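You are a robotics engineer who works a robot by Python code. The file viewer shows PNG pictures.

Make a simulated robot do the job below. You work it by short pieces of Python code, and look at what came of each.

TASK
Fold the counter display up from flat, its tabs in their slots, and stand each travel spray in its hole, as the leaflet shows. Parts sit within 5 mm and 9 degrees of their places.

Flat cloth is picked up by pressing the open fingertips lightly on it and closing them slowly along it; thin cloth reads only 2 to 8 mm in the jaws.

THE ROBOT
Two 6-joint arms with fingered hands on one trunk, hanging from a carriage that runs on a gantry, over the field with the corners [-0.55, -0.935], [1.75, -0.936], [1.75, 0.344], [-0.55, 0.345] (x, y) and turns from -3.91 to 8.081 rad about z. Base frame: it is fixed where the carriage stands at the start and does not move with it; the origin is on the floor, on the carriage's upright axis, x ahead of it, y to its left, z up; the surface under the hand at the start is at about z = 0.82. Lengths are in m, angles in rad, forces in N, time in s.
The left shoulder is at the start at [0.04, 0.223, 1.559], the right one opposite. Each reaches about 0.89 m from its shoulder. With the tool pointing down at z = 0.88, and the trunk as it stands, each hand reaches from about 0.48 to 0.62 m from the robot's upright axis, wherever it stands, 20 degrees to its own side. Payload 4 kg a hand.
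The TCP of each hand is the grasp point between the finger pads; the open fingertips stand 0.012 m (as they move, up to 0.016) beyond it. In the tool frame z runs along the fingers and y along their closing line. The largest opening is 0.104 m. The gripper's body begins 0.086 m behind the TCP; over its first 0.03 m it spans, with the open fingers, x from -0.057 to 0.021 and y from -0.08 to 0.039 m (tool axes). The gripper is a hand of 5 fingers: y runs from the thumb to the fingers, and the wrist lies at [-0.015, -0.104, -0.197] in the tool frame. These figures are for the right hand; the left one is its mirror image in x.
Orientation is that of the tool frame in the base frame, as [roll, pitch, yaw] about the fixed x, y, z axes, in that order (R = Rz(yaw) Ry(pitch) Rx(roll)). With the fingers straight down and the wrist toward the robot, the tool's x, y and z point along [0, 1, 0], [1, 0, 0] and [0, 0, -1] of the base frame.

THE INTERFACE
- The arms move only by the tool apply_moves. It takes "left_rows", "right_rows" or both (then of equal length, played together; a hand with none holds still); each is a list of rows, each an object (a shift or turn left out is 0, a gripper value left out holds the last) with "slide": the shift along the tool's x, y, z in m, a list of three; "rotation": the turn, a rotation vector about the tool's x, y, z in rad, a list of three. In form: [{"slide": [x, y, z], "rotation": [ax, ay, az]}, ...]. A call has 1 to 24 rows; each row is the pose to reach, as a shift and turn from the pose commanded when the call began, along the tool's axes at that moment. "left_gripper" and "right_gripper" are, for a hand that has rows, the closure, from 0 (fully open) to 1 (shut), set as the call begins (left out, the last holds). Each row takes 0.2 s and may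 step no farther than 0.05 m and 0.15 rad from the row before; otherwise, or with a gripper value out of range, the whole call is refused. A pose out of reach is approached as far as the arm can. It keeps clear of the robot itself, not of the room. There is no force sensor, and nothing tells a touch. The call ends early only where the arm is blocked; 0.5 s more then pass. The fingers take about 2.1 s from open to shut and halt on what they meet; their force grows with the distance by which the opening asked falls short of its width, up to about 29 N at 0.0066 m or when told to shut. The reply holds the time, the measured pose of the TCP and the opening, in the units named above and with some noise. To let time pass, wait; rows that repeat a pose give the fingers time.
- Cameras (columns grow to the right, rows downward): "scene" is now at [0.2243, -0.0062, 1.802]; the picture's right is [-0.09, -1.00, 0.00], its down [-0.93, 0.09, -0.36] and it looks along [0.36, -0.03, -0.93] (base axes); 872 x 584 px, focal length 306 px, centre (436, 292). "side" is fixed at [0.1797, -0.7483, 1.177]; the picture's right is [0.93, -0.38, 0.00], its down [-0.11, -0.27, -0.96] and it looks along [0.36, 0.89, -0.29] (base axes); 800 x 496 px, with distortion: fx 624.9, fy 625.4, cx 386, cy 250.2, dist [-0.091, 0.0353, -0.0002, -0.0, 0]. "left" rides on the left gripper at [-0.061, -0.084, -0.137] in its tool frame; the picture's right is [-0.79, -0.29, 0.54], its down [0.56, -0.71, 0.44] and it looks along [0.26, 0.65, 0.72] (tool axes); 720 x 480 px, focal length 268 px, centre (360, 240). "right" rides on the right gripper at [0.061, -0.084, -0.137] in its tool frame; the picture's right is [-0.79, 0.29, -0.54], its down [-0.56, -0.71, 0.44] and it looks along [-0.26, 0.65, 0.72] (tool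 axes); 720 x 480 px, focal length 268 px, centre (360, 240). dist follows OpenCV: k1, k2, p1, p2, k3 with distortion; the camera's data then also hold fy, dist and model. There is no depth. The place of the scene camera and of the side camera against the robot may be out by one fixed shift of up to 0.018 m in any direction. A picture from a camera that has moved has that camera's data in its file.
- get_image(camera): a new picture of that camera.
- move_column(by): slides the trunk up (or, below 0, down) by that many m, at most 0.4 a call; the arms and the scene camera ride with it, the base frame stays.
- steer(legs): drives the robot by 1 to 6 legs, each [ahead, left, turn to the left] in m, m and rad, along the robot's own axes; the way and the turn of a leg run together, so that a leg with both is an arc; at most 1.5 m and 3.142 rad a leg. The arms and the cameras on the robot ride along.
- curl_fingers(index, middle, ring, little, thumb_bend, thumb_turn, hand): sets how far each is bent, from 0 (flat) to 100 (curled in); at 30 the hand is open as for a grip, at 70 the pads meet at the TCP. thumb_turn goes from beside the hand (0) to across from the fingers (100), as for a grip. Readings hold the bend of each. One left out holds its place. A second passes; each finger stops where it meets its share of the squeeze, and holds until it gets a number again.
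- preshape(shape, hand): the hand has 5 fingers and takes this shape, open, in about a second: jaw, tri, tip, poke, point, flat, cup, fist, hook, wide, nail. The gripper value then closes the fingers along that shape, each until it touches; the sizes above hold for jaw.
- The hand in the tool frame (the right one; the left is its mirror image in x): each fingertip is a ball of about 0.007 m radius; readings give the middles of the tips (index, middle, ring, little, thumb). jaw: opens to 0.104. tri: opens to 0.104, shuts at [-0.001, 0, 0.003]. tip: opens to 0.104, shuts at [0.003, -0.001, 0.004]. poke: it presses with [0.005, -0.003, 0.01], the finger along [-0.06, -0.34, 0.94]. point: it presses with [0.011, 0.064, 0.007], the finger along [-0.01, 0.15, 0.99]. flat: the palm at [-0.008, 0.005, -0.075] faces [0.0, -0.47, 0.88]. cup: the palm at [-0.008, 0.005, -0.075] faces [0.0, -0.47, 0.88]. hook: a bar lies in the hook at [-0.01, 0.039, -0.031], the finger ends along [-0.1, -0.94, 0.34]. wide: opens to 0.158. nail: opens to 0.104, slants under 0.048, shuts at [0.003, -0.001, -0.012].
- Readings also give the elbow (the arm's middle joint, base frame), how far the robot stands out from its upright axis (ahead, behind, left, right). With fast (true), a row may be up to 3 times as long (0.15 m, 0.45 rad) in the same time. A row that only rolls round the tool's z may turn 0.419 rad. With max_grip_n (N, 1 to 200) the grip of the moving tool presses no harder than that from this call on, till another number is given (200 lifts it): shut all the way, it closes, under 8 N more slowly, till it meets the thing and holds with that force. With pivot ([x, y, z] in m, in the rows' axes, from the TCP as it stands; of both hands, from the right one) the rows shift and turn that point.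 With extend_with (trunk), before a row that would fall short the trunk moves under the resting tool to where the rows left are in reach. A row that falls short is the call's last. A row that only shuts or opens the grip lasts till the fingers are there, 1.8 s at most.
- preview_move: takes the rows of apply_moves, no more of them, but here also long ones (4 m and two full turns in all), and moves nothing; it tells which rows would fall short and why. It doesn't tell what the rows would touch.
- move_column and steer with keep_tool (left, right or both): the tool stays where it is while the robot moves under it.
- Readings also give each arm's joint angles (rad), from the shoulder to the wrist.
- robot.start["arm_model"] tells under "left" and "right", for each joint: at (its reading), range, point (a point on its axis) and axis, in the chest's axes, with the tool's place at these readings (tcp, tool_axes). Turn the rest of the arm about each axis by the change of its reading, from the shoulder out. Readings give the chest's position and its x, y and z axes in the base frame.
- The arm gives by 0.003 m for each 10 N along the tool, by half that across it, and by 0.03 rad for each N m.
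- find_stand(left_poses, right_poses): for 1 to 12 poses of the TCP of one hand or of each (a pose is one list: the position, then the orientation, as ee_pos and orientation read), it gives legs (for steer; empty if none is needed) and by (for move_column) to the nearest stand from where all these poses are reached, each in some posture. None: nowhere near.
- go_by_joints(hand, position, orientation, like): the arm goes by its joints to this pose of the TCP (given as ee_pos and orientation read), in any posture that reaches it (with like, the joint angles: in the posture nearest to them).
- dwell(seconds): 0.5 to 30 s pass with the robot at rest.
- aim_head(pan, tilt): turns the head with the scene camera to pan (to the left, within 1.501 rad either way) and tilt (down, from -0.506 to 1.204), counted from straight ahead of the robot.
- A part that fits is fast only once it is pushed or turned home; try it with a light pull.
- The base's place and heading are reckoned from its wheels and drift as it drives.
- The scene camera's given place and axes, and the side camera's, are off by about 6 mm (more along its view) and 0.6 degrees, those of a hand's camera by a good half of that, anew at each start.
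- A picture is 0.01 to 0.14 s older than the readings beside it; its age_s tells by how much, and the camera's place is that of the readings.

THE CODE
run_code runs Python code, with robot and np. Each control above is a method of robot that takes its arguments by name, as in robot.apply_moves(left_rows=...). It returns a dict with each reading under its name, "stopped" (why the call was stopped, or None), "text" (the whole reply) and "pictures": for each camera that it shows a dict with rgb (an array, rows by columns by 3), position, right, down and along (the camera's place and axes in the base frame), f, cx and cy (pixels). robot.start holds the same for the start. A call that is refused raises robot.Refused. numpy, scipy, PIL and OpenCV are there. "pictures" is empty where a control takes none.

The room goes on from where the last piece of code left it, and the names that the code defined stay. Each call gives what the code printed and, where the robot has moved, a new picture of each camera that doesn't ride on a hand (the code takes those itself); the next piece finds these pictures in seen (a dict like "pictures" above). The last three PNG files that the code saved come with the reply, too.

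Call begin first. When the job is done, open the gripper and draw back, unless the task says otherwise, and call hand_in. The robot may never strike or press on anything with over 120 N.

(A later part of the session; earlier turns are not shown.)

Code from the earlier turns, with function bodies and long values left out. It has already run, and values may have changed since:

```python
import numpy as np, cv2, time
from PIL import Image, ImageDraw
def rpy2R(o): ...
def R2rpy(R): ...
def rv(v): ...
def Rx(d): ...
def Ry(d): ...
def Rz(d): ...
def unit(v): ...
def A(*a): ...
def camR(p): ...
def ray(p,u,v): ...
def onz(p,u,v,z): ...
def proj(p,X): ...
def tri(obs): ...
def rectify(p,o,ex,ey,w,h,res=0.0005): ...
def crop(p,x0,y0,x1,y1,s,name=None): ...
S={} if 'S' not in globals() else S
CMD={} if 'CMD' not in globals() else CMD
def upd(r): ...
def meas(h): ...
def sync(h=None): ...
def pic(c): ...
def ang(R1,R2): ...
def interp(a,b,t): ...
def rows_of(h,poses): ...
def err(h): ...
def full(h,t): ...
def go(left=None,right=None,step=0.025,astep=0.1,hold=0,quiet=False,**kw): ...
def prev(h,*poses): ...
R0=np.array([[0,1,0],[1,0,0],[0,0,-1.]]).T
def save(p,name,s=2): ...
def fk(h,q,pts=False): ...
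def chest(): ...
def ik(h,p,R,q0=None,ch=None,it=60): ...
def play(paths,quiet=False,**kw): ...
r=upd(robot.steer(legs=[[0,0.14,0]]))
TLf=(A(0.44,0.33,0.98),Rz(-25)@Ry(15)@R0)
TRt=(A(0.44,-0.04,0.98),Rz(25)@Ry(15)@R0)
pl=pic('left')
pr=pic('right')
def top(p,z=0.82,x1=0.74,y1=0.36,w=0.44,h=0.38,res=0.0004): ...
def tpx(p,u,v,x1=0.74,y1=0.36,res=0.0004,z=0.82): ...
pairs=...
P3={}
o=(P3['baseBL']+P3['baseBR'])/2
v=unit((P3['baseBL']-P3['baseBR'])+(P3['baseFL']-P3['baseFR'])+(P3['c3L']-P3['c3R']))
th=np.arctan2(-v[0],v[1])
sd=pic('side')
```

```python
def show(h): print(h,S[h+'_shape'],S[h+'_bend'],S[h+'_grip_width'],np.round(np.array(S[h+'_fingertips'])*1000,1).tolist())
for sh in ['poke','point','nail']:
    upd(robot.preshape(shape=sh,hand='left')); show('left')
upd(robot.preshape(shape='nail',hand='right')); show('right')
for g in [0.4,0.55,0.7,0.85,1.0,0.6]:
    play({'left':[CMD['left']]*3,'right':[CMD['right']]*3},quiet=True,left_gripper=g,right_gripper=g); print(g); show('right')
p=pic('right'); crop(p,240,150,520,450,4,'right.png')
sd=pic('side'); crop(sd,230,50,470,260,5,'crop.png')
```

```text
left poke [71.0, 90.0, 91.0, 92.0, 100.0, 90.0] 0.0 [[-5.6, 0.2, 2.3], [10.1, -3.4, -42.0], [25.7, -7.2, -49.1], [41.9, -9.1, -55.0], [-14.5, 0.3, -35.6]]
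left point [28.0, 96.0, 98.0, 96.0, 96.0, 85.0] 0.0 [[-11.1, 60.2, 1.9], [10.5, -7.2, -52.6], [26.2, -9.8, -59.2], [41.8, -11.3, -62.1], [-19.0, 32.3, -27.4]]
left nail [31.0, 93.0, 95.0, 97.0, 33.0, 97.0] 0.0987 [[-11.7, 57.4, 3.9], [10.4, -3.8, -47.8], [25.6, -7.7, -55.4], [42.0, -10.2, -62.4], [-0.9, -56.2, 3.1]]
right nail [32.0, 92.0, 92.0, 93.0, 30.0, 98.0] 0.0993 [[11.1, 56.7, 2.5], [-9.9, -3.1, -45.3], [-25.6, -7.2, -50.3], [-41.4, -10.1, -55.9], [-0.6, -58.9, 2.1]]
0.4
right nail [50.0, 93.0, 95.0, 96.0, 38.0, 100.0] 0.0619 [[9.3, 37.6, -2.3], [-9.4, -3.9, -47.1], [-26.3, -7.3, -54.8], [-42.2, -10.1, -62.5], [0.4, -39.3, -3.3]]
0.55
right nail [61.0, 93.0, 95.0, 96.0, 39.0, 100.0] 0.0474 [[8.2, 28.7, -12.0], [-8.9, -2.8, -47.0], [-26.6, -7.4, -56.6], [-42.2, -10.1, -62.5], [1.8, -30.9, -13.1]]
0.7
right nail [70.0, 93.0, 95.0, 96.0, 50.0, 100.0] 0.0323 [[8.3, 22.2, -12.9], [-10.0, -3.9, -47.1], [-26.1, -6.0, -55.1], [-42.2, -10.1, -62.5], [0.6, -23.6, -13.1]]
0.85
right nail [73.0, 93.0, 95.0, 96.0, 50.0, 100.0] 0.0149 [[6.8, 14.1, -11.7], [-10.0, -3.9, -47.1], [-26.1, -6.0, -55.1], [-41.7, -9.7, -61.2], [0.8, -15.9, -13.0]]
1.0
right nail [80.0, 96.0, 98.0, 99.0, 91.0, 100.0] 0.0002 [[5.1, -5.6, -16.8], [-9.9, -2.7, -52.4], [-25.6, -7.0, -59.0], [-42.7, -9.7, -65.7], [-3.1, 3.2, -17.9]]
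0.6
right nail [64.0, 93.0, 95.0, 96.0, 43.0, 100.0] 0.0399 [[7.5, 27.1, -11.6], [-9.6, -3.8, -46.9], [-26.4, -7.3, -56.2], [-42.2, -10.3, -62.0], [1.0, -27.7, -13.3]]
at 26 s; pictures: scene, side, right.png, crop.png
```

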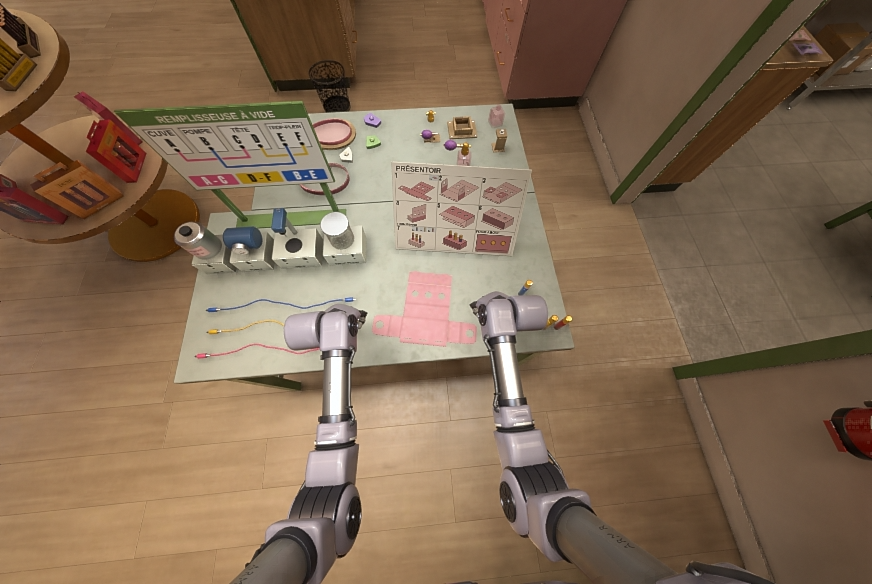

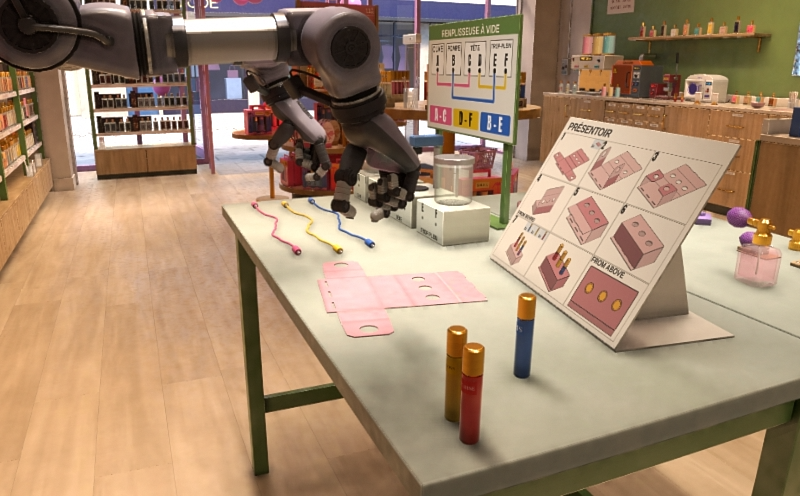

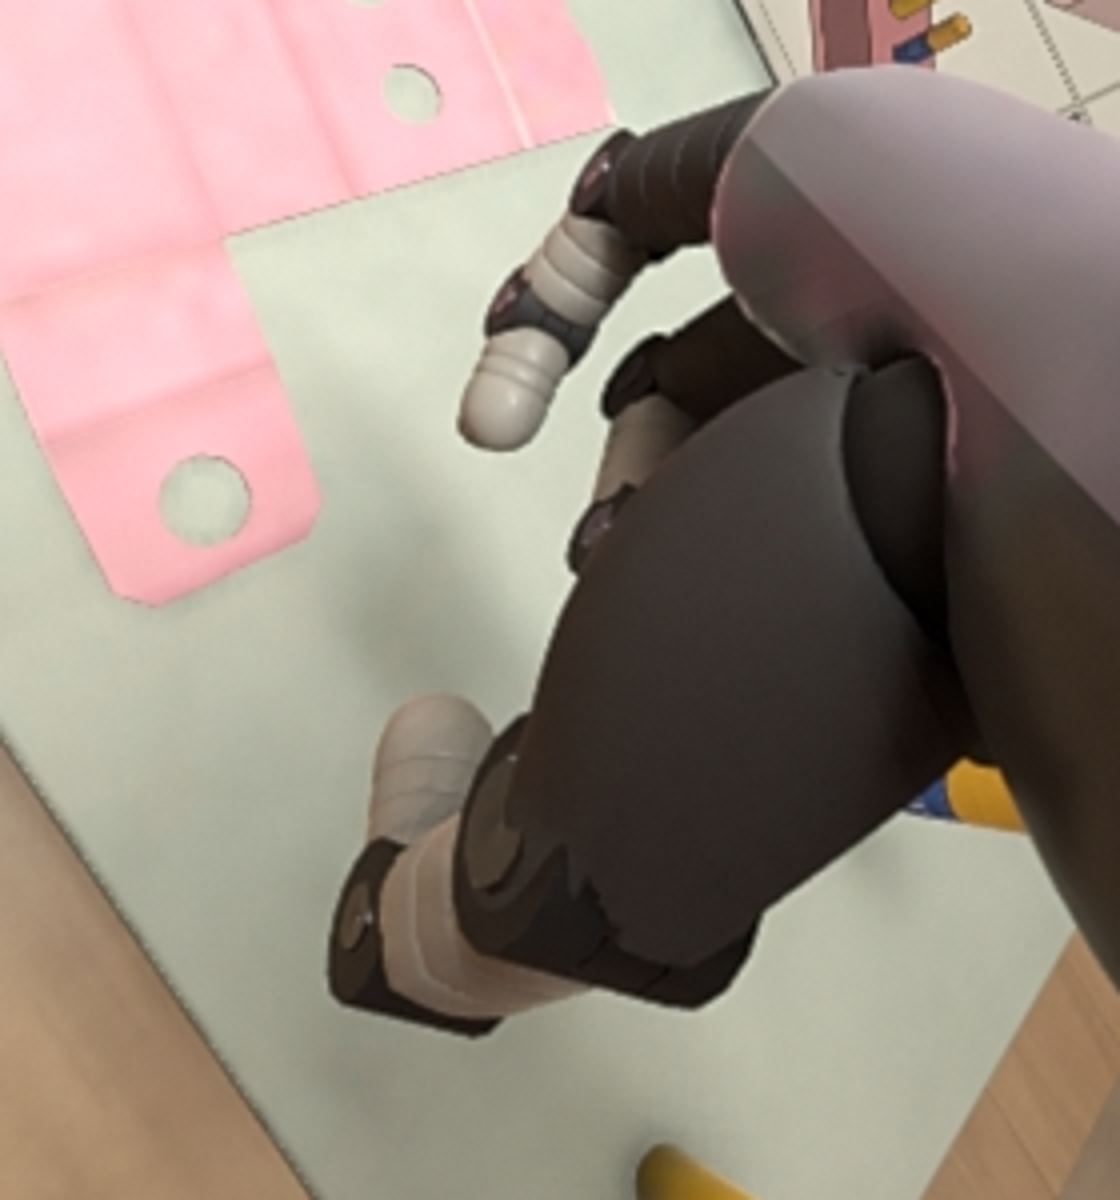

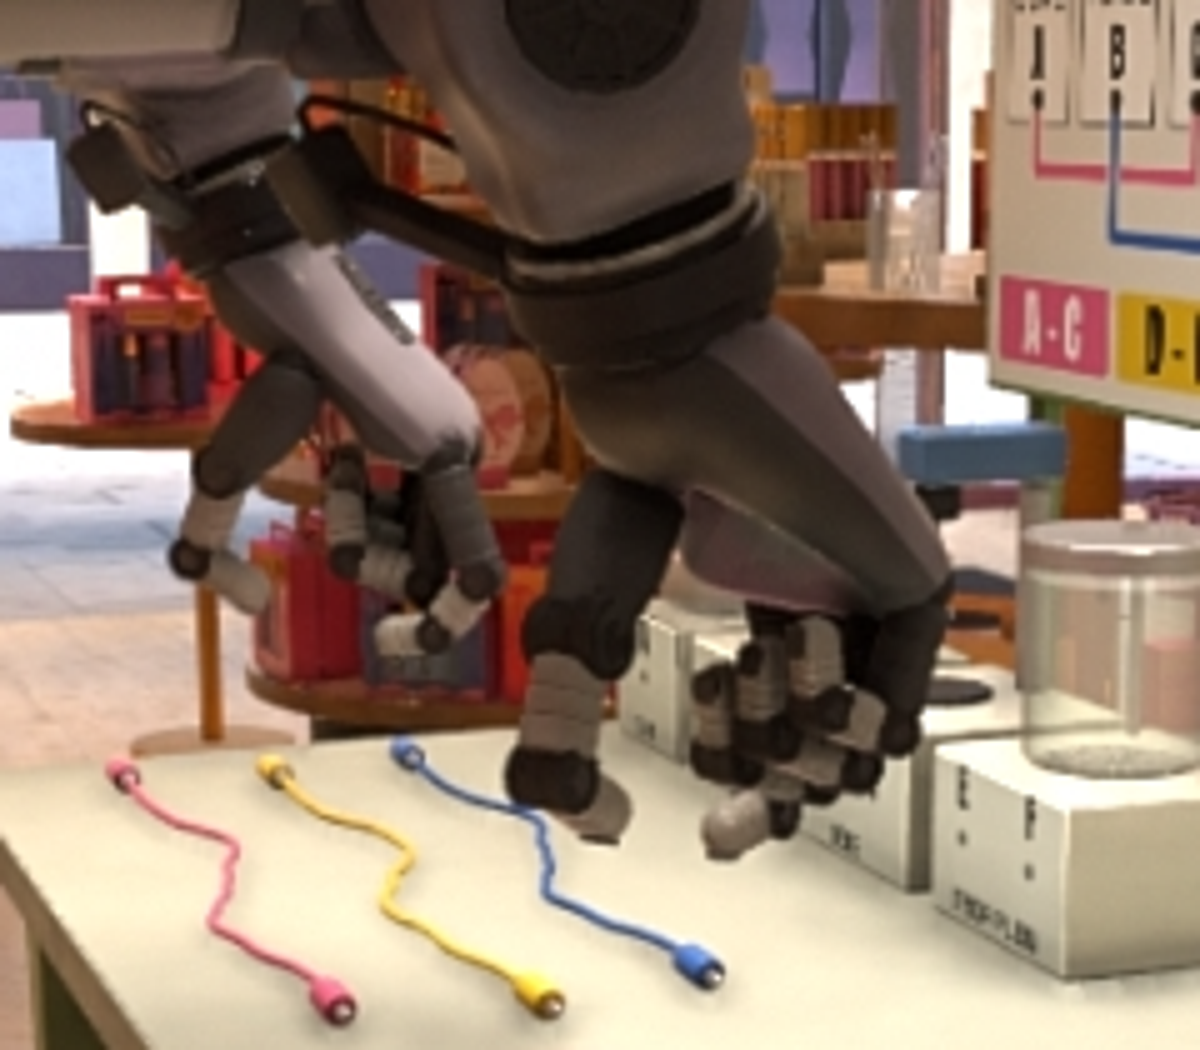

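```python
from scipy import ndimage as ndi
def pinkmask(im):
    im=im.astype(float); return (im[...,0]-im[...,1])/(im[...,0]+im[...,1]+1)
def holes(p,ref):
    im=rectify(p,A(0.74,0.36,0.8215),A(0,-1,0),A(-1,0,0),0.44,0.38,0.0004); m=pinkmask(im)
    pk=np.median(m[m>0.04]); bg=np.median(m[(m<0.02)&(im.sum(2)>400)]); M=m>(pk+bg)/2
    H=ndi.binary_fill_holes(M)&~M; lab,n=ndi.label(H); out={}
    for i in range(1,n+1):
        a=(lab==i).sum()
        if a<200 or a>4500: continue
        v,u=ndi.center_of_mass(lab==i); X=A(0.74-v*0.0004,0.36-u*0.0004,0.8215)
        for k in ref:
            if np.linalg.norm((X-P3[k])[:2])<0.013: out[k]=proj(p,X)[0]
    return out
ref=['holeL','holeM','holeR','wHoleL','wHoleR','slotL','slotM','slotR']
CAL=[pl,pr]
def mir(T,yc):
    M=np.diag([1,-1,1.]); return (A(T[0][0],2*yc-T[0][1],T[0][2]), M@T[1]@np.diag([-1,1,1.]))
poses=[(A(0.50,-0.04,0.93),Rz(30)@R0),(A(0.50,0.0,0.93),Rz(60)@R0),(A(0.50,-0.03,1.03),Rz(55)@Ry(15)@R0),(A(0.40,-0.06,0.96),Rz(10)@R0),(A(0.44,0.0,0.90),Rz(35)@Ry(-15)@R0),(A(0.54,-0.03,0.96),Rz(45)@Ry(20)@R0)]
for T in poses:
    TL_=mir(T,0.14)
    print(ik('right',*T)[0],prev('right',T)[:60],prev('left',TL_)[:60])
```

```text
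[ 0.1408 -0.0757  0.      1.2913  0.307  -0.8857 -0.6617] every row is in reach
right fingertips at the last pose, as  every row is in reach
left fingertips at the last pose, as n
[ 0.2802 -0.0711  0.      1.1448  0.5331 -1.1274 -1.1977] every row is in reach
right fingertips at the last pose, as  every row is in reach
left fingertips at the last pose, as n
[ 0.3041 -0.1496  0.      1.4378  0.1628 -1.5117 -0.9209] every row is in reach
right fingertips at the last pose, as  every row is in reach
left fingertips at the last pose, as n
[-0.2157 -0.1546  0.      1.7137  0.0025 -0.8654 -0.2568] every row is in reach
right fingertips at the last pose, as  every row is in reach
left fingertips at the last pose, as n
[-0.0758 -0.0614  0.      1.3933  0.7348 -0.6686 -1.0748] every row is in reach
right fingertips at the last pose, as  every row is in reach
left fingertips at the last pose, as n
[ 0.4926 -0.1451  0.      0.9118  0.0739 -1.1865 -0.7495] every row is in reach
right fingertips at the last pose, as  every row is in reach
left fingertips at the last pose, as n
at 26 s; pictures: scene, side
```

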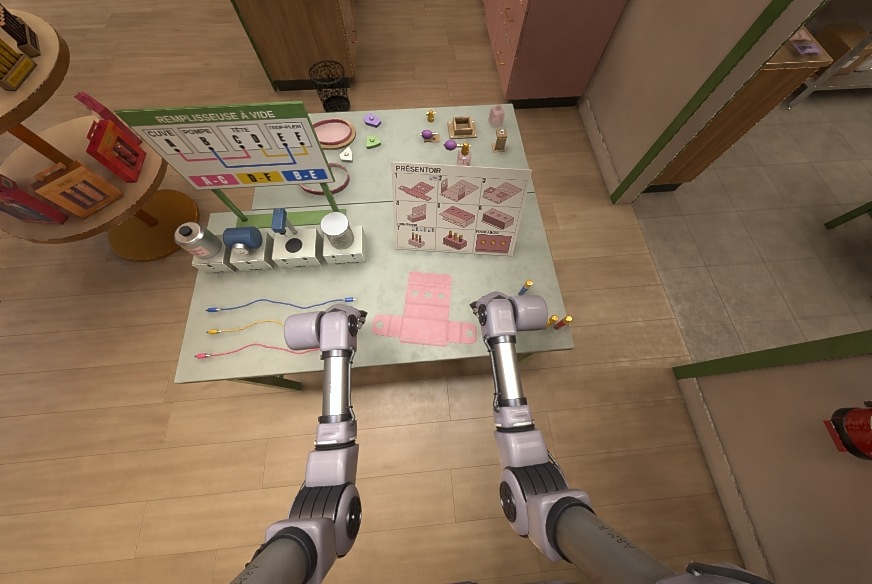

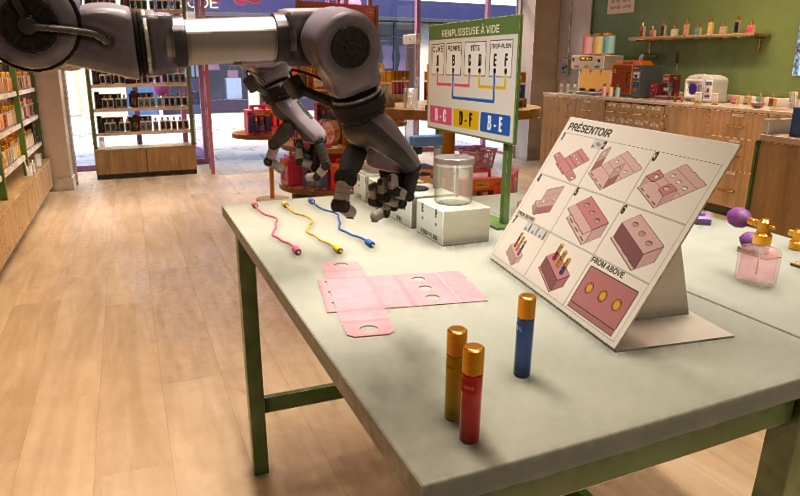

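```python
for T in poses:
    go(left=mir(T,0.14),right=T,hold=3,quiet=True)
    CAL+= [pic('left'),pic('right')]
    print(np.round(err('left')[0],1),np.round(err('right')[0],1),np.round(err('left')[1],1),np.round(err('right')[1],1))
OB=[(p,holes(p,ref)) for p in CAL]
print([len(o) for p,o in OB])
from scipy.optimize import least_squares
def corr(p,c):
    q=dict(p); R=camR(p); q['position']=np.array(p['position'])+R@c[:3]; R2=R@rv(c[3:6]); q['right'],q['down'],q['along']=R2.T; return q
def res(x):
    C={'left':x[:6],'right':x[6:12]}; z=x[12]; XY=x[13:].reshape(-1,2); r=[]
    for p,o in OB:
        q=corr(p,C[p['cam']])
        for k,uv in o.items(): r+=list((proj(q,A(*XY[ref.index(k)],z))[0]-uv)/0.5)
    r+=list(x[:3]/0.003)+list(x[6:9]/0.003)+list(x[3:6]/0.006)+list(x[9:12]/0.006)
    return np.array(r)
x0=np.r_[np.zeros(12),0.822,np.array([P3[k][:2] for k in ref]).ravel()]
print('before',np.sqrt(np.mean(res(x0)**2))*0.5)
s=least_squares(res,x0,loss='soft_l1'); print('after',np.sqrt(np.mean(s.fun**2))*0.5); print(s.x[:13]); print(s.x[13:].reshape(-1,2))
print(np.sqrt(np.diag(np.linalg.inv(s.jac.T@s.jac)))[:15])
```

```text
[ 0.5 -0.8 -1.3] [ 1.  -1.4  0.6] [-0.1  0.2 -0.2] [-0.1  0.2  0. ]
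[ 1.1 -1.1 -0.1] [1.1 1.3 0.5] [ 0.  -0.2  0. ] [-0.1  0.1 -0.3]
[ 2.2  0.9 -1.6] [ 0.   0.4 -0.1] [-0.3  0.  -0.2] [ 0.2 -0.3  0.1]
[-0.4 -0.7 -1. ] [-0.7 -0.9  0.1] [-0.4 -0.   0.1] [ 0.1 -0.1  0.3]
[ 0.3 -0.4  0.4] [ 2.3 -2.6 -0.5] [-0.1  0.1  0.1] [-0.1 -0.1 -0. ]
[-1.4 -0.7 -1.8] [-1.4 -0.4  2.1] [-0.3  0.2  0. ] [ 0.3 -0.  -0.1]
[8, 8, 8, 8, 7, 7, 8, 8, 8, 8, 7, 7, 7, 8]
before 1.933776522303091
after 0.544210449109026
[-0.0063 -0.0017 -0.0028 -0.0088  0.0038  0.0091  0.0031 -0.0013  0.0049 -0.002   0.0003  0.0004  0.8216]
[[ 0.6103  0.155 ]
 [ 0.6019  0.1108]
 [ 0.5934  0.0667]
 [ 0.5116  0.2784]
 [ 0.4566 -0.0126]
 [ 0.4566  0.1889]
 [ 0.4472  0.1393]
 [ 0.4379  0.0904]]
[0.001  0.001  0.0007 0.0024 0.0021 0.0019 0.001  0.0009 0.0007 0.002  0.0021 0.0019 0.0005 0.0006 0.0004]
at 39 s; pictures: scene, side
```

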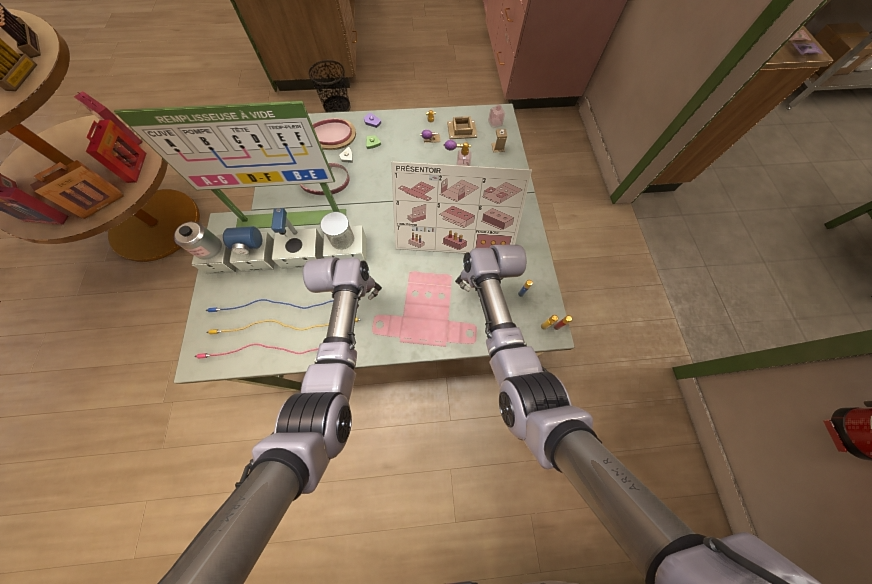

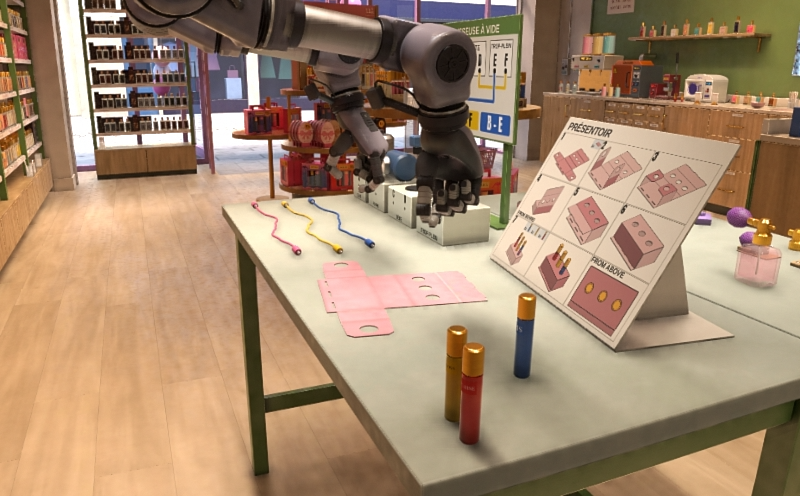

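```python
CC={'left':s.x[:6].copy(),'right':s.x[6:12].copy()}
_pic=pic
def pic(c):
    p=_pic(c)
    return corr(p,CC[c]) if c in CC else p
HP={k:A(*s.x[13:].reshape(-1,2)[i],0.8216) for i,k in enumerate(ref)}
v=unit(HP['wHoleL']-HP['wHoleR']+HP['slotL']-HP['slotR']+HP['holeL']-HP['holeR']); th=np.degrees(np.arctan2(-v[0],v[1])); print(th)
BRm=Rz(th); Bo=HP['holeM']-BRm@A(0.0845,0,0); print(Bo)
for k in ref: print(k,np.round(BRm.T@(HP[k]-Bo)*1000,1))
def btop(p,z=0.8222,x1=0.18,y1=0.185,w=0.37,h=0.28,res=0.00025,grid=True):
    o=Bo+BRm@A(x1,y1,0); o[2]=z
    return rectify(p,o,BRm@A(0,-1,0),BRm@A(-1,0,0),w,h,res)
ims=[btop(corr(p,CC[p['cam']])) for p in CAL]
M=np.median(np.array([im for im,p in zip(ims,CAL) if p['cam']=='right']),0).astype(np.uint8)
Image.fromarray(M).save('top.png')
```

```text
-10.738314485235804
[0.5189 0.1266 0.8216]
holeL [84.5 45.   0. ]
holeM [84.5  0.   0. ]
holeR [ 84.4 -45.    0. ]
wHoleL [-35.4 147.8   0. ]
wHoleR [ -35.3 -148.4    0. ]
slotL [-72.8  49.6   0. ]
slotM [-72.8  -0.8   0. ]
slotR [-72.8 -50.7   0. ]
at 39 s; pictures: top.png
```

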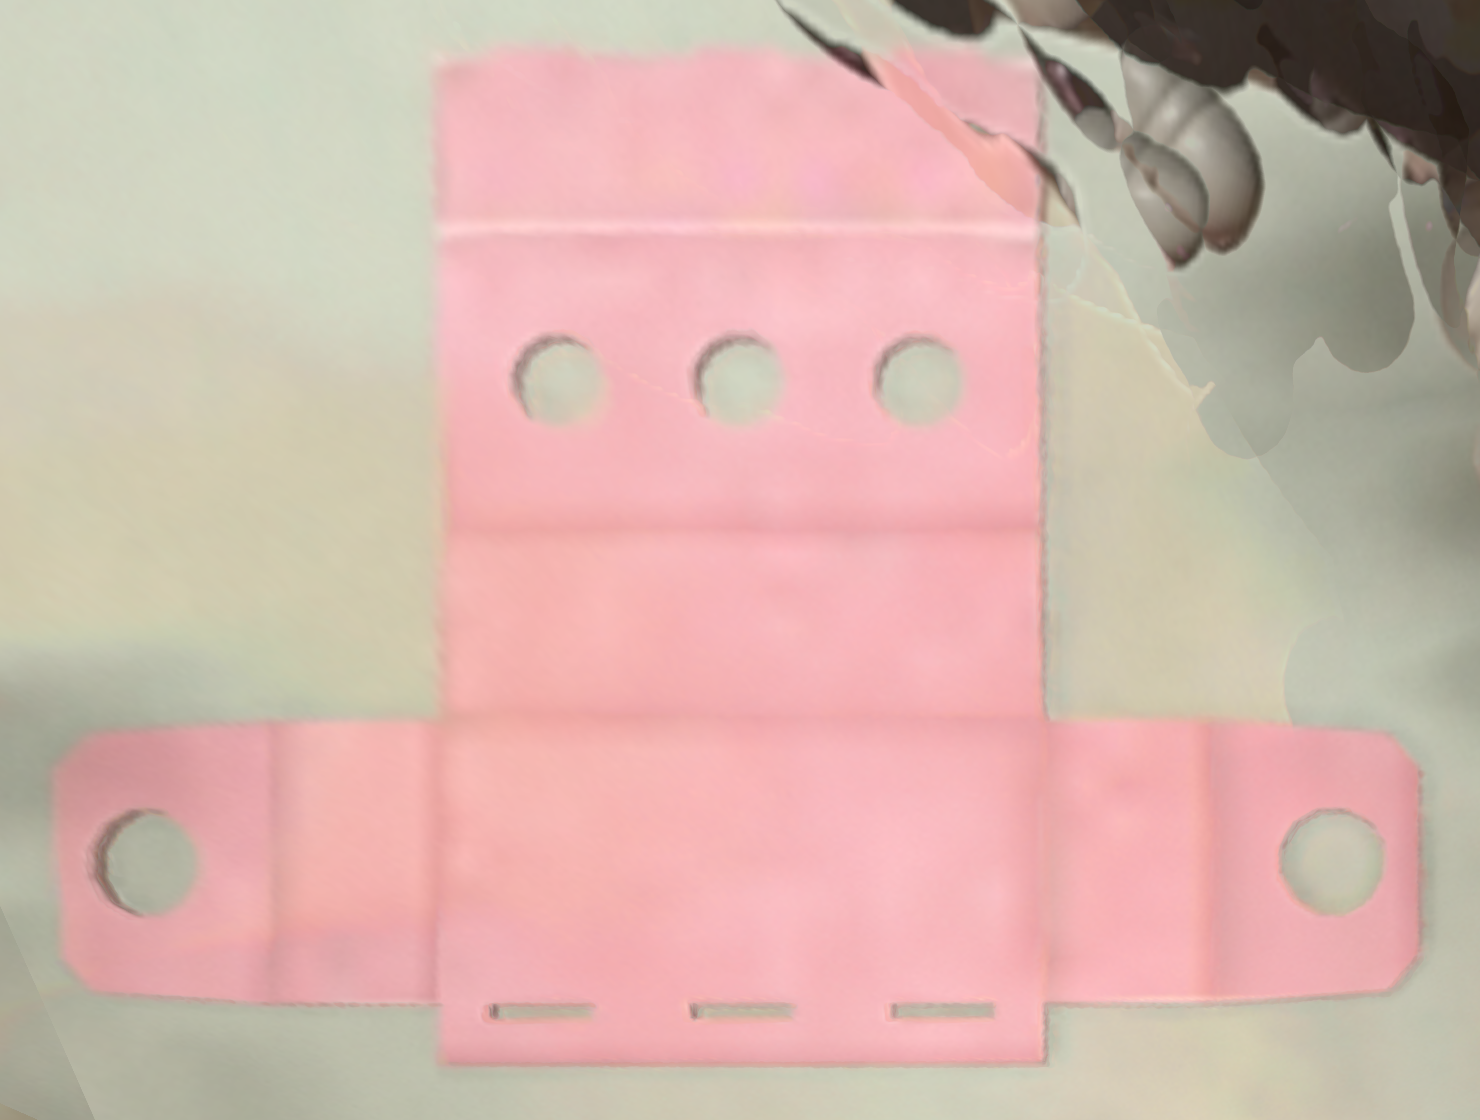

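```python
def B(x,y,z=0): return A(Bo[0],Bo[1],ZT)+BRm@A(x,y,z)/1000
def toB(X): return BRm.T@(np.array(X)-A(Bo[0],Bo[1],ZT))*1000
ZT=0.8207
FI={'i':0,'m':1,'r':2,'l':3,'t':4}
def tipl(h,f): return np.array(S[h+'_fingertips'][FI[f]])
def tipw(h,f): p,R=meas(h); return p+R@tipl(h,f)
def at(X,R,t): return (np.array(X)-R@t,R)
def chk(h,T):
    q,e,P=ik(h,*T); return f"{h} q={np.round(q,2)} e={e:.4f} elbow={np.round(P[3],2)} wrist={np.round(P[5],2)}"
upd(robot.preshape(shape='poke',hand='left')); show('left'); show('right')
RL=Rz(-60)@R0; RR=Rz(th+90)@Ry(-8)@R0
TL_=at(B(-35,35,30),RL,tipl('left','i')); TR_=at(B(-35,-190,30),RR,tipl('right','t'))
print(chk('left',TL_)); print(chk('right',TR_)); print(prev('left',TL_)); print(prev('right',TR_))
TL2=at(B(-35,35,8),RL,tipl('left','i')); TR2=at(B(-35,-190,8),RR,tipl('right','t'))
print(chk('left',TL2)); print(chk('right',TR2))
```

```text
left poke [70.0, 90.0, 93.0, 92.0, 100.0, 94.0] 0.0 [[-5.9, 5.2, 4.5], [9.6, -3.9, -41.5], [26.0, -6.8, -53.2], [42.3, -9.6, -55.8], [-11.2, 0.8, -38.4]]
right nail [64.0, 93.0, 95.0, 96.0, 43.0, 100.0] 0.0399 [[7.5, 27.1, -11.6], [-9.6, -3.8, -46.9], [-26.3, -7.0, -55.7], [-41.4, -8.6, -62.1], [1.4, -28.9, -12.6]]
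left q=[ 0.53 -0.22  0.    0.44  0.55 -0.67 -1.36] e=0.0001 elbow=[0.23 0.29 1.28] wrist=[0.45 0.27 1.05]
right q=[ 0.49  0.06  0.    0.5   0.96 -1.08 -1.93] e=0.0112 elbow=[ 0.27 -0.1   1.3 ] wrist=[ 0.44 -0.15  1.03]
every row is in reach
left fingertips at the last pose, as now bent (base frame): [[0.491, 0.168, 0.85], [0.501, 0.183, 0.896], [0.513, 0.193, 0.907], [0.525, 0.204, 0.91], [0.485, 0.168, 0.892]]
right hand would fall short: row 1 (row 1: the arm is stretched; short by 0.012 m and 0.07 rad; the last pose is in reach with the trunk moved by -0.1 m; with extend_with the robot looks for a place from which the rows are in reach)
right fingertips at the last pose, as now bent (base frame): [[0.453, 0.001, 0.858], [0.464, -0.038, 0.888], [0.479, -0.045, 0.896], [0.494, -0.051, 0.902], [0.449, -0.055, 0.851]]
left q=[ 0.46 -0.22  0.    0.53  0.49 -0.67 -1.31] e=0.0179 elbow=[0.26 0.29 1.3 ] wrist=[0.44 0.28 1.04]
right q=[ 0.52  0.05  0.    0.4   0.98 -1.02 -1.98] e=0.0301 elbow=[ 0.28 -0.1   1.31] wrist=[ 0.43 -0.15  1.03]
at 41 s; pictures: scene, side
```

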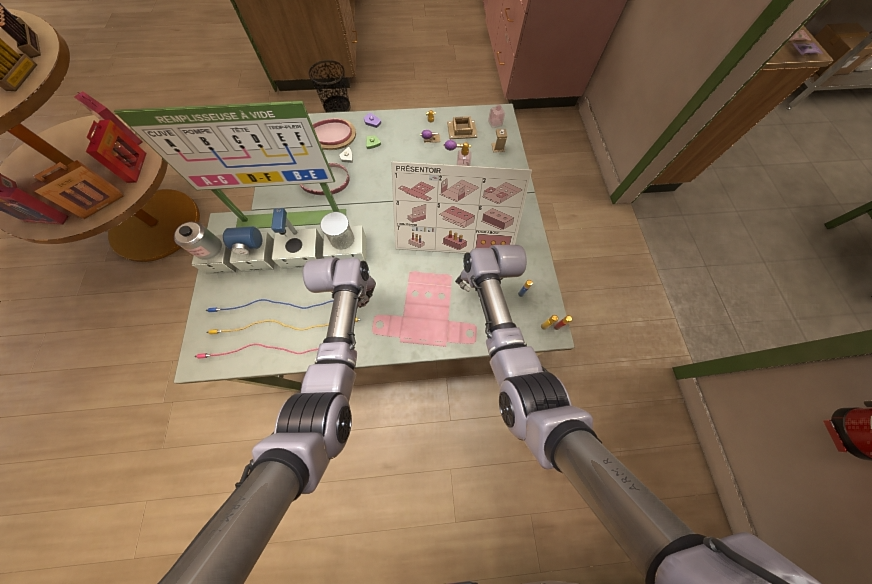

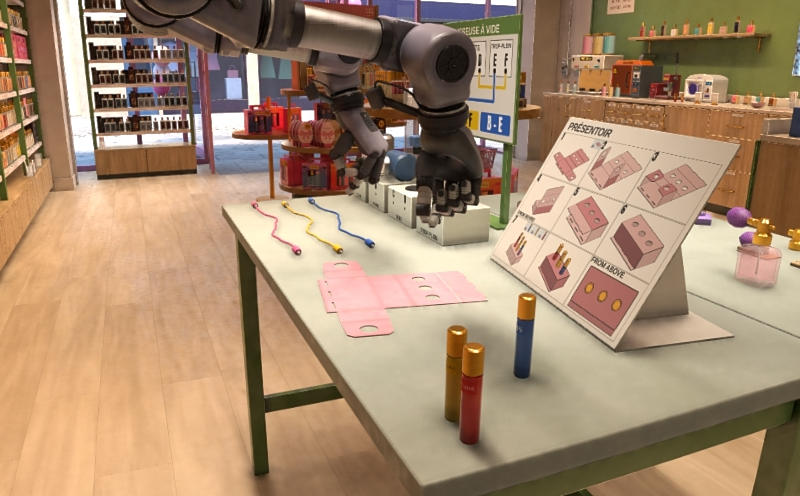

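```python
cp,cR=chest()
for dz in [-0.1,-0.15,-0.2,-0.25,-0.3]:
  for dx in [0,-0.08]:
    ch=(cp+A(dx,0,dz),cR); print('dz',dz,'dx',dx)
    for h,T in [('left',TL2),('left',at(B(-35,0,8),Rz(-80)@R0,tipl('left','i'))),('right',TR2),('right',at(B(-35,-40,60),Rz(80)@Ry(-20)@R0,A(0,0,0))),('right',at(B(170,0,8),Rz(45)@R0,A(0,0.03,0)))]:
        q,e,P=ik(h,*T,ch=ch); print('  ',h,np.round(q,2),round(e,4),np.round(P[3],2))
```

```text
dz -0.1 dx 0
   left [ 0.28 -0.28  0.    1.09  0.31 -1.04 -1.13] 0.0001 [0.16 0.27 1.15]
   left [ 0.42 -0.31  0.    0.88  0.37 -1.15 -1.42] 0.0 [0.2  0.26 1.17]
   right [ 0.27  0.06  0.    1.11  0.86 -1.32 -1.6 ] 0.0 [ 0.16 -0.1   1.14]
   right [ 0.27 -0.09  0.    1.22  0.91 -1.36 -1.52] 0.0 [ 0.16 -0.05  1.14]
   right [ 0.78 -0.18  0.    0.33  0.31 -0.62 -0.85] 0.0628 [ 0.33 -0.02  1.28]
dz -0.1 dx -0.08
   left [ 0.71 -0.23  0.    0.41  0.49 -0.78 -1.22] 0.0001 [0.2  0.29 1.22]
   left [ 0.69 -0.26  0.    0.48  0.45 -1.   -1.43] 0.03 [0.23 0.28 1.26]
   right [ 0.68  0.05  0.    0.43  0.91 -1.16 -1.81] 0.0076 [ 0.23 -0.1   1.24]
   right [ 0.66 -0.07  0.    0.6   1.   -1.21 -1.72] 0.0 [ 0.19 -0.06  1.21]
   right [ 0.83 -0.16  0.    0.33  0.23 -0.64 -0.74] 0.1295 [ 0.26 -0.03  1.29]
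dz -0.15 dx 0
   left [ 0.23 -0.32  0.    1.31  0.24 -1.21 -1.08] 0.0 [0.14 0.25 1.1 ]
   left [ 0.35 -0.34  0.    1.13  0.31 -1.33 -1.35] 0.0 [0.18 0.25 1.11]
   right [ 0.21  0.07  0.    1.35  0.84 -1.44 -1.45] 0.0002 [ 0.14 -0.1   1.08]
   right [ 0.23 -0.11  0.    1.43  0.87 -1.46 -1.39] 0.0 [ 0.15 -0.05  1.08]
   right [ 0.85 -0.19  0.    0.33  0.35 -0.69 -0.87] 0.0292 [ 0.34 -0.02  1.25]
dz -0.15 dx -0.08
   left [ 0.53 -0.26  0.    0.87  0.34 -1.05 -1.07] 0.0001 [0.15 0.28 1.14]
   left [ 0.77 -0.27  0.    0.46  0.47 -1.06 -1.42] 0.0001 [0.21 0.27 1.19]
   right [ 0.52  0.05  0.    0.89  0.85 -1.35 -1.58] 0.0 [ 0.16 -0.1   1.12]
   right [ 0.52 -0.08  0.    1.    0.92 -1.36 -1.49] 0.0 [ 0.16 -0.05  1.13]
   right [ 0.89 -0.17  0.    0.33  0.26 -0.7  -0.75] 0.1002 [ 0.27 -0.03  1.26]
dz -0.2 dx 0
   left [ 0.22 -0.36  0.    1.47  0.19 -1.36 -1.04] 0.0 [0.14 0.24 1.05]
   left [ 0.33 -0.39  0.    1.32  0.26 -1.49 -1.3 ] 0.0 [0.17 0.23 1.07]
   right [ 0.18  0.07  0.    1.55  0.84 -1.55 -1.33] 0.0001 [ 0.13 -0.11  1.03]
   right [ 0.22 -0.12  0.    1.6   0.85 -1.57 -1.27] 0.0 [ 0.14 -0.04  1.03]
   right [ 0.84 -0.2   0.    0.48  0.34 -0.83 -0.83] 0.0001 [ 0.31 -0.01  1.16]
dz -0.2 dx -0.08
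   left [ 0.49 -0.29  0.    1.1   0.28 -1.23 -1.01] 0.0 [0.14 0.27 1.08]
   left [ 0.64 -0.3   0.    0.86  0.38 -1.31 -1.3 ] 0.0 [0.18 0.26 1.11]
   right [ 0.45  0.06  0.    1.16  0.83 -1.48 -1.42] 0.0001 [ 0.14 -0.1   1.06]
   right [ 0.48 -0.09  0.    1.22  0.89 -1.47 -1.34] 0.0 [ 0.15 -0.05  1.07]
   right [ 0.96 -0.17  0.    0.33  0.28 -0.77 -0.76] 0.0735 [ 0.28 -0.02  1.23]
dz -0.25 dx 0
   left [ 0.23 -0.4   0.    1.61  0.14 -1.5  -1.01] 0.0052 [0.14 0.23 1.01]
   left [ 0.33 -0.4   0.    1.46  0.21 -1.63 -1.26] 0.0195 [0.17 0.23 1.02]
   right [ 0.18  0.09  0.    1.71  0.86 -1.65 -1.21] 0.0 [ 0.13 -0.11  0.98]
   right [ 0.23 -0.14  0.    1.74  0.84 -1.67 -1.15] 0.0 [ 0.15 -0.03  0.98]
   right [ 0.74 -0.22  0.    0.82  0.26 -1.06 -0.74] 0.0001 [ 0.29 -0.01  1.08]
dz -0.25 dx -0.08
   left [ 0.48 -0.32  0.    1.26  0.24 -1.38 -0.96] 0.0 [0.14 0.26 1.03]
   left [ 0.6  -0.33  0.    1.06  0.34 -1.47 -1.23] 0.0 [0.17 0.25 1.06]
   right [ 0.43  0.07  0.    1.35  0.83 -1.6  -1.3 ] 0.0001 [ 0.13 -0.1   1.01]
   right [ 0.48 -0.1   0.    1.39  0.87 -1.57 -1.22] 0.0 [ 0.14 -0.05  1.02]
   right [ 1.   -0.18  0.    0.37  0.3  -0.86 -0.75] 0.049 [ 0.28 -0.02  1.2 ]
dz -0.3 dx 0
   left [ 0.27 -0.4   0.    1.72  0.1  -1.64 -0.98] 0.0337 [0.15 0.23 0.96]
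   left [ 0.36 -0.4   0.    1.58  0.18 -1.76 -1.22] 0.0475 [0.18 0.23 0.97]
   right [ 0.2   0.1   0.    1.84  0.89 -1.75 -1.09] 0.0 [ 0.14 -0.12  0.93]
   right [ 0.27 -0.16  0.    1.86  0.84 -1.77 -1.04] 0.0001 [ 0.16 -0.03  0.94]
   right [ 0.73 -0.24  0.    1.    0.22 -1.22 -0.69] 0.0001 [ 0.28 -0.    1.03]
dz -0.3 dx -0.08
   left [ 0.5  -0.34  0.    1.39  0.21 -1.51 -0.91] 0.0 [0.14 0.25 0.99]
   left [ 0.61 -0.36  0.    1.21  0.31 -1.61 -1.17] 0.0 [0.17 0.24 1.01]
   right [ 0.44  0.07  0.    1.5   0.85 -1.7  -1.19] 0.0001 [ 0.13 -0.11  0.96]
   right [ 0.5  -0.11  0.    1.52  0.87 -1.67 -1.1 ] 0.0 [ 0.15 -0.04  0.97]
   right [ 1.   -0.19  0.    0.51  0.29 -0.98 -0.72] 0.0249 [ 0.28 -0.02  1.15]
at 41 s; pictures: none, as the robot has not moved
```

```python
go(left=(A(0.48,0.30,0.98),Rz(-60)@R0),right=(A(0.48,-0.03,0.98),Rz(70)@R0))
r=upd(robot.move_column(by=-0.14,keep_tool='both')); print(r['stopped']); 
r=upd(robot.steer(legs=[[0,-0.05,0]],keep_tool='both')); print(r['text']); sync()
def locate(p,guess=None,names=None,z=0.8216,show=False):
    im=btop(p,z=z,res=0.0004); m=pinkmask(im)
    pk=np.median(m[m>0.04]); bg=np.median(m[(m<0.02)&(im.sum(2)>400)]); M=m>(pk+bg)/2
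    H=ndi.binary_fill_holes(M)&~M; lab,n=ndi.label(H); out={}
    for i in range(1,n+1):
        a=(lab==i).sum()
        if a<200 or a>4500: continue
        v,u=ndi.center_of_mass(lab==i); X=A(180-v*0.4,185-u*0.4)
        for k,m_ in MOD.items():
            if (names is None or k in names) and np.linalg.norm(X-m_)<13: out[k]=X
    return out
MOD={'holeL':A(84.5,45),'holeM':A(84.5,0),'holeR':A(84.5,-45),'wHoleL':A(-35.4,148),'wHoleR':A(-35.4,-148),'slotL':A(-72.8,49.8),'slotM':A(-72.8,-0.4),'slotR':A(-72.8,-50.4)}
def fit2(Ms,Xs):
    Ms=np.array(Ms);Xs=np.array(Xs); a=Ms-Ms.mean(0); b=Xs-Xs.mean(0)
    t=np.arctan2((a[:,0]*b[:,1]-a[:,1]*b[:,0]).sum(),(a*b).sum()); R=np.array([[np.cos(t),-np.sin(t)],[np.sin(t),np.cos(t)]])
    d=Xs.mean(0)-R@Ms.mean(0); return d,np.degrees(t),np.abs(Ms@R.T+d-Xs).max()
def setB(d,t):
    global Bo,BRm,th
    Bo=Bo+BRm@A(d[0],d[1],0)/1000; th=th+t; BRm=Rz(th)
def reloc(ps,names=None,apply=True):
    Ms=[];Xs=[]
    for p in ps:
        o=locate(p,names=names)
        if len(o)>=2: print(p['cam'],list(o),fit2([MOD[k] for k in o],list(o.values())))
        Ms+=[MOD[k] for k in o]; Xs+=list(o.values())
    d,t,e=fit2(Ms,Xs); print('fit',d,t,e)
    if apply: setB(d,t)
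pl=pic('left');pr=pic('right'); reloc([pl,pr])
```

```text
left at [0.4807 0.2982 0.9786] err mm [ 0.7 -1.8 -1.4] deg [ 0.1 -0.   0.2] w 0.0 t 42.4
right at [ 0.4773 -0.0314  0.9794] err mm [-2.7 -1.4 -0.6] deg [-0.  -0.2 -0.1] w 0.0399 t 42.4
None
clock: 46.7
left_ee_pos: [0.4807, 0.3004, 0.9782]
left_orientation: [-3.141, 0.001, 0.527]
left_grip_width: 0.0
left_shape: poke
left_bend: [71.0, 93.0, 95.0, 96.0, 100.0, 100.0]
left_fingertips: [[-0.0051, -0.0006, 0.0028], [0.0106, -0.0042, -0.0475], [0.0262, -0.0071, -0.0556], [0.0422, -0.0104, -0.0619], [-0.0058, -0.0029, -0.041]]
left_joint angles: [0.197, 0.103, 0.0, 1.845, 0.653, -1.649, -0.862]
left_elbow: [0.1377, 0.3496, 1.0893]
right_ee_pos: [0.477, -0.0307, 0.9797]
right_orientation: [3.141, 0.003, 2.791]
right_grip_width: 0.0399
right_shape: nail
right_bend: [64.0, 93.0, 95.0, 96.0, 43.0, 100.0]
right_fingertips: [[0.0075, 0.0271, -0.0116], [-0.0096, -0.0038, -0.0469], [-0.0263, -0.007, -0.0557], [-0.0414, -0.0086, -0.0621], [0.0014, -0.0289, -0.0126]]
right_joint angles: [0.243, -0.161, 0.0, 1.792, 0.449, -1.758, -1.052]
right_elbow: [0.1534, -0.0782, 1.1008]
trunk travel left (down, up): [-0.594, 0.206]
robot x, y, heading: [-0.0024, 0.0921, 0.005]
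stands out: [0.547, 0.094, 0.356, 0.286]
chest position: [-0.0002, 0.0908, 1.422]
chest axes: [[1.0, 0.0015, 0.0], [-0.0015, 1.0, 0.0002], [0.0, -0.0002, 1.0]]
head pan, tilt: [-0.094, 1.201]
left ['holeL', 'holeM', 'holeR', 'wHoleL', 'wHoleR', 'slotL', 'slotM', 'slotR'] (array([ 0.2774, -0.8121]), np.float64(-0.01759157565950804), np.float64(0.7246197431456949))
right ['holeR', 'holeL', 'wHoleR', 'wHoleL', 'slotM', 'slotR', 'slotL'] (array([-0.1109, -0.8542]), np.float64(0.6572749397118144), np.float64(4.6973989373589475))
fit [ 0.0966 -0.8676] 0.3050026417018495 5.228024348691186
at 47 s; pictures: scene, side
```

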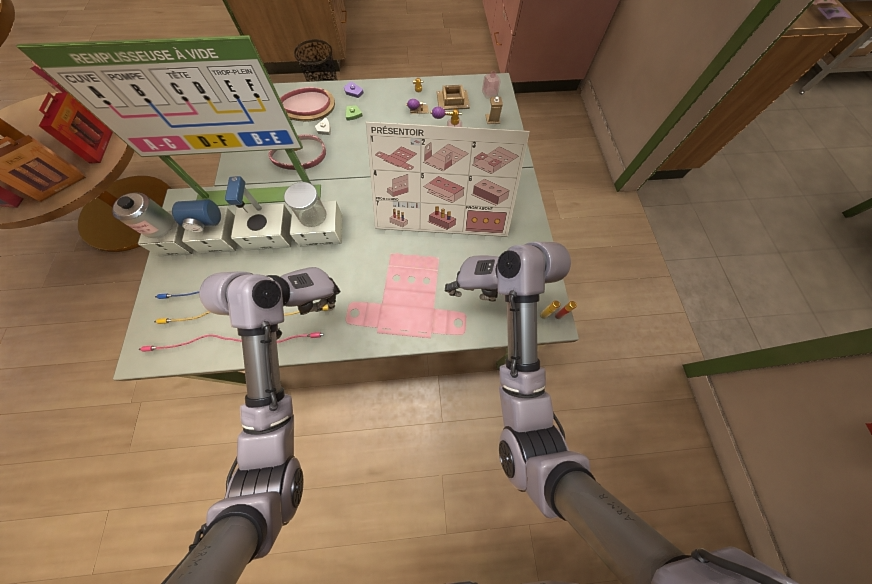

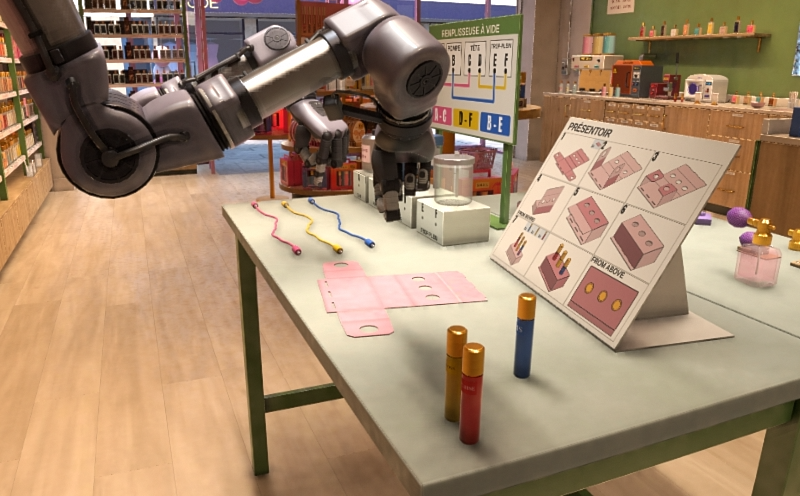

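```python
reloc([pl])
RL=Rz(-60)@R0; RR=Rz(th+90)@Ry(-8)@R0
TL_=at(B(-35,40,30),RL,tipl('left','i')); TR_=at(B(-35,-190,30),RR,tipl('right','t'))
print(chk('left',TL_)); print(chk('right',TR_))
go(left=TL_,right=TR_,hold=2)
def tips(h,fs='it'): return ' '.join(f"{f}={np.round(toB(tipw(h,f)),1)}" for f in fs)
print(tips('left','i'),tips('right'))
go(right=CMD['right'][0]+A(0,0,-0.015),step=0.008,hold=2)
for i in range(9):
    go(right=CMD['right'][0]+A(0,0,-0.001),hold=1,quiet=True)
    print(i,np.round(err('right')[0],1),tips('right'),np.round(tipl('right','t')*1000,1))
    if toB(CMD['right'][0]+CMD['right'][1]@A(0.0014,-0.0289,-0.0126))[2]<7: break
pl=pic('left');pr=pic('right'); save(pl,'left.png'); save(pr,'right.png')
```

```text
left ['holeL', 'holeM', 'holeR', 'wHoleL', 'wHoleR', 'slotL', 'slotM', 'slotR'] (array([0.1873, 0.0693]), np.float64(-0.3271985649309657), np.float64(0.7060033711316578))
fit [0.1873 0.0693] -0.3271985649309657 0.7060033711316578
left q=[ 0.23 -0.22  0.    1.38  0.34 -1.27 -1.08] e=0.0002 elbow=[0.14 0.24 1.1 ] wrist=[0.46 0.27 1.05]
right q=[ 0.19 -0.05  0.    1.4   0.73 -1.45 -1.42] e=0.0000 elbow=[ 0.14 -0.12  1.09] wrist=[ 0.45 -0.16  1.02]
NOTE {'left hand out of reach, approached as far as the arm can': "row 8 (row 8: the arm would meet the robot's body; short by 0.01 m and 0.0 rad)"}
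STOPPED None
left err [1.1567 6.8814 6.8   ] [0.0006 0.0666 0.1949]
right err [ 1.0694  1.5906 -1.6447] [ 0.202  -0.1549  0.0698]
left at [0.498  0.1805 0.8603] err mm [0. 0. 0.] deg [0. 0. 0.] w 0.0 t 49.3
right at [ 0.4573 -0.0232  0.8406] err mm [0. 0. 0.] deg [0. 0. 0.] w 0.0399 t 49.3
i=[-35.1  47.   36.8] i=[ -40.4 -132.7   35.2] t=[ -34.2 -188.3   28.2]
right at [ 0.4566 -0.0251  0.8265] err mm [-0.7 -1.9  0.9] deg [0. 0. 0.] w 0.0399 t 50.2
0 [-0.5 -0.3  1.5] i=[ -40.8 -133.1   20.7] t=[ -34.7 -188.7   13.7] [  1.4 -28.9 -12.6]
1 [ 1.  -0.3  0.7] i=[ -39.4 -132.8   18.9] t=[ -33.2 -188.4   11.9] [  1.4 -28.9 -12.6]
2 [ 0.4 -1.9  0.5] i=[ -39.7 -134.5   17.7] t=[ -33.5 -190.    10.8] [  1.4 -28.9 -12.6]
3 [-0.3 -0.9  1.4] i=[ -40.5 -133.7   17.6] t=[ -34.4 -189.2   10.6] [  1.4 -28.9 -12.6]
4 [ 0.4 -1.1  1.2] i=[ -39.8 -133.7   16.4] t=[ -33.6 -189.3    9.4] [  1.4 -28.9 -12.6]
5 [ 0.5 -1.2  2.2] i=[ -39.7 -133.8   16.4] t=[ -33.5 -189.4    9.4] [  1.4 -28.9 -12.6]
6 [ 1.1 -0.3  1.5] i=[ -39.3 -132.8   14.7] t=[ -33.1 -188.4    7.7] [  1.4 -28.9 -12.6]
at 54 s; pictures: scene, side, left.png, right.png
```

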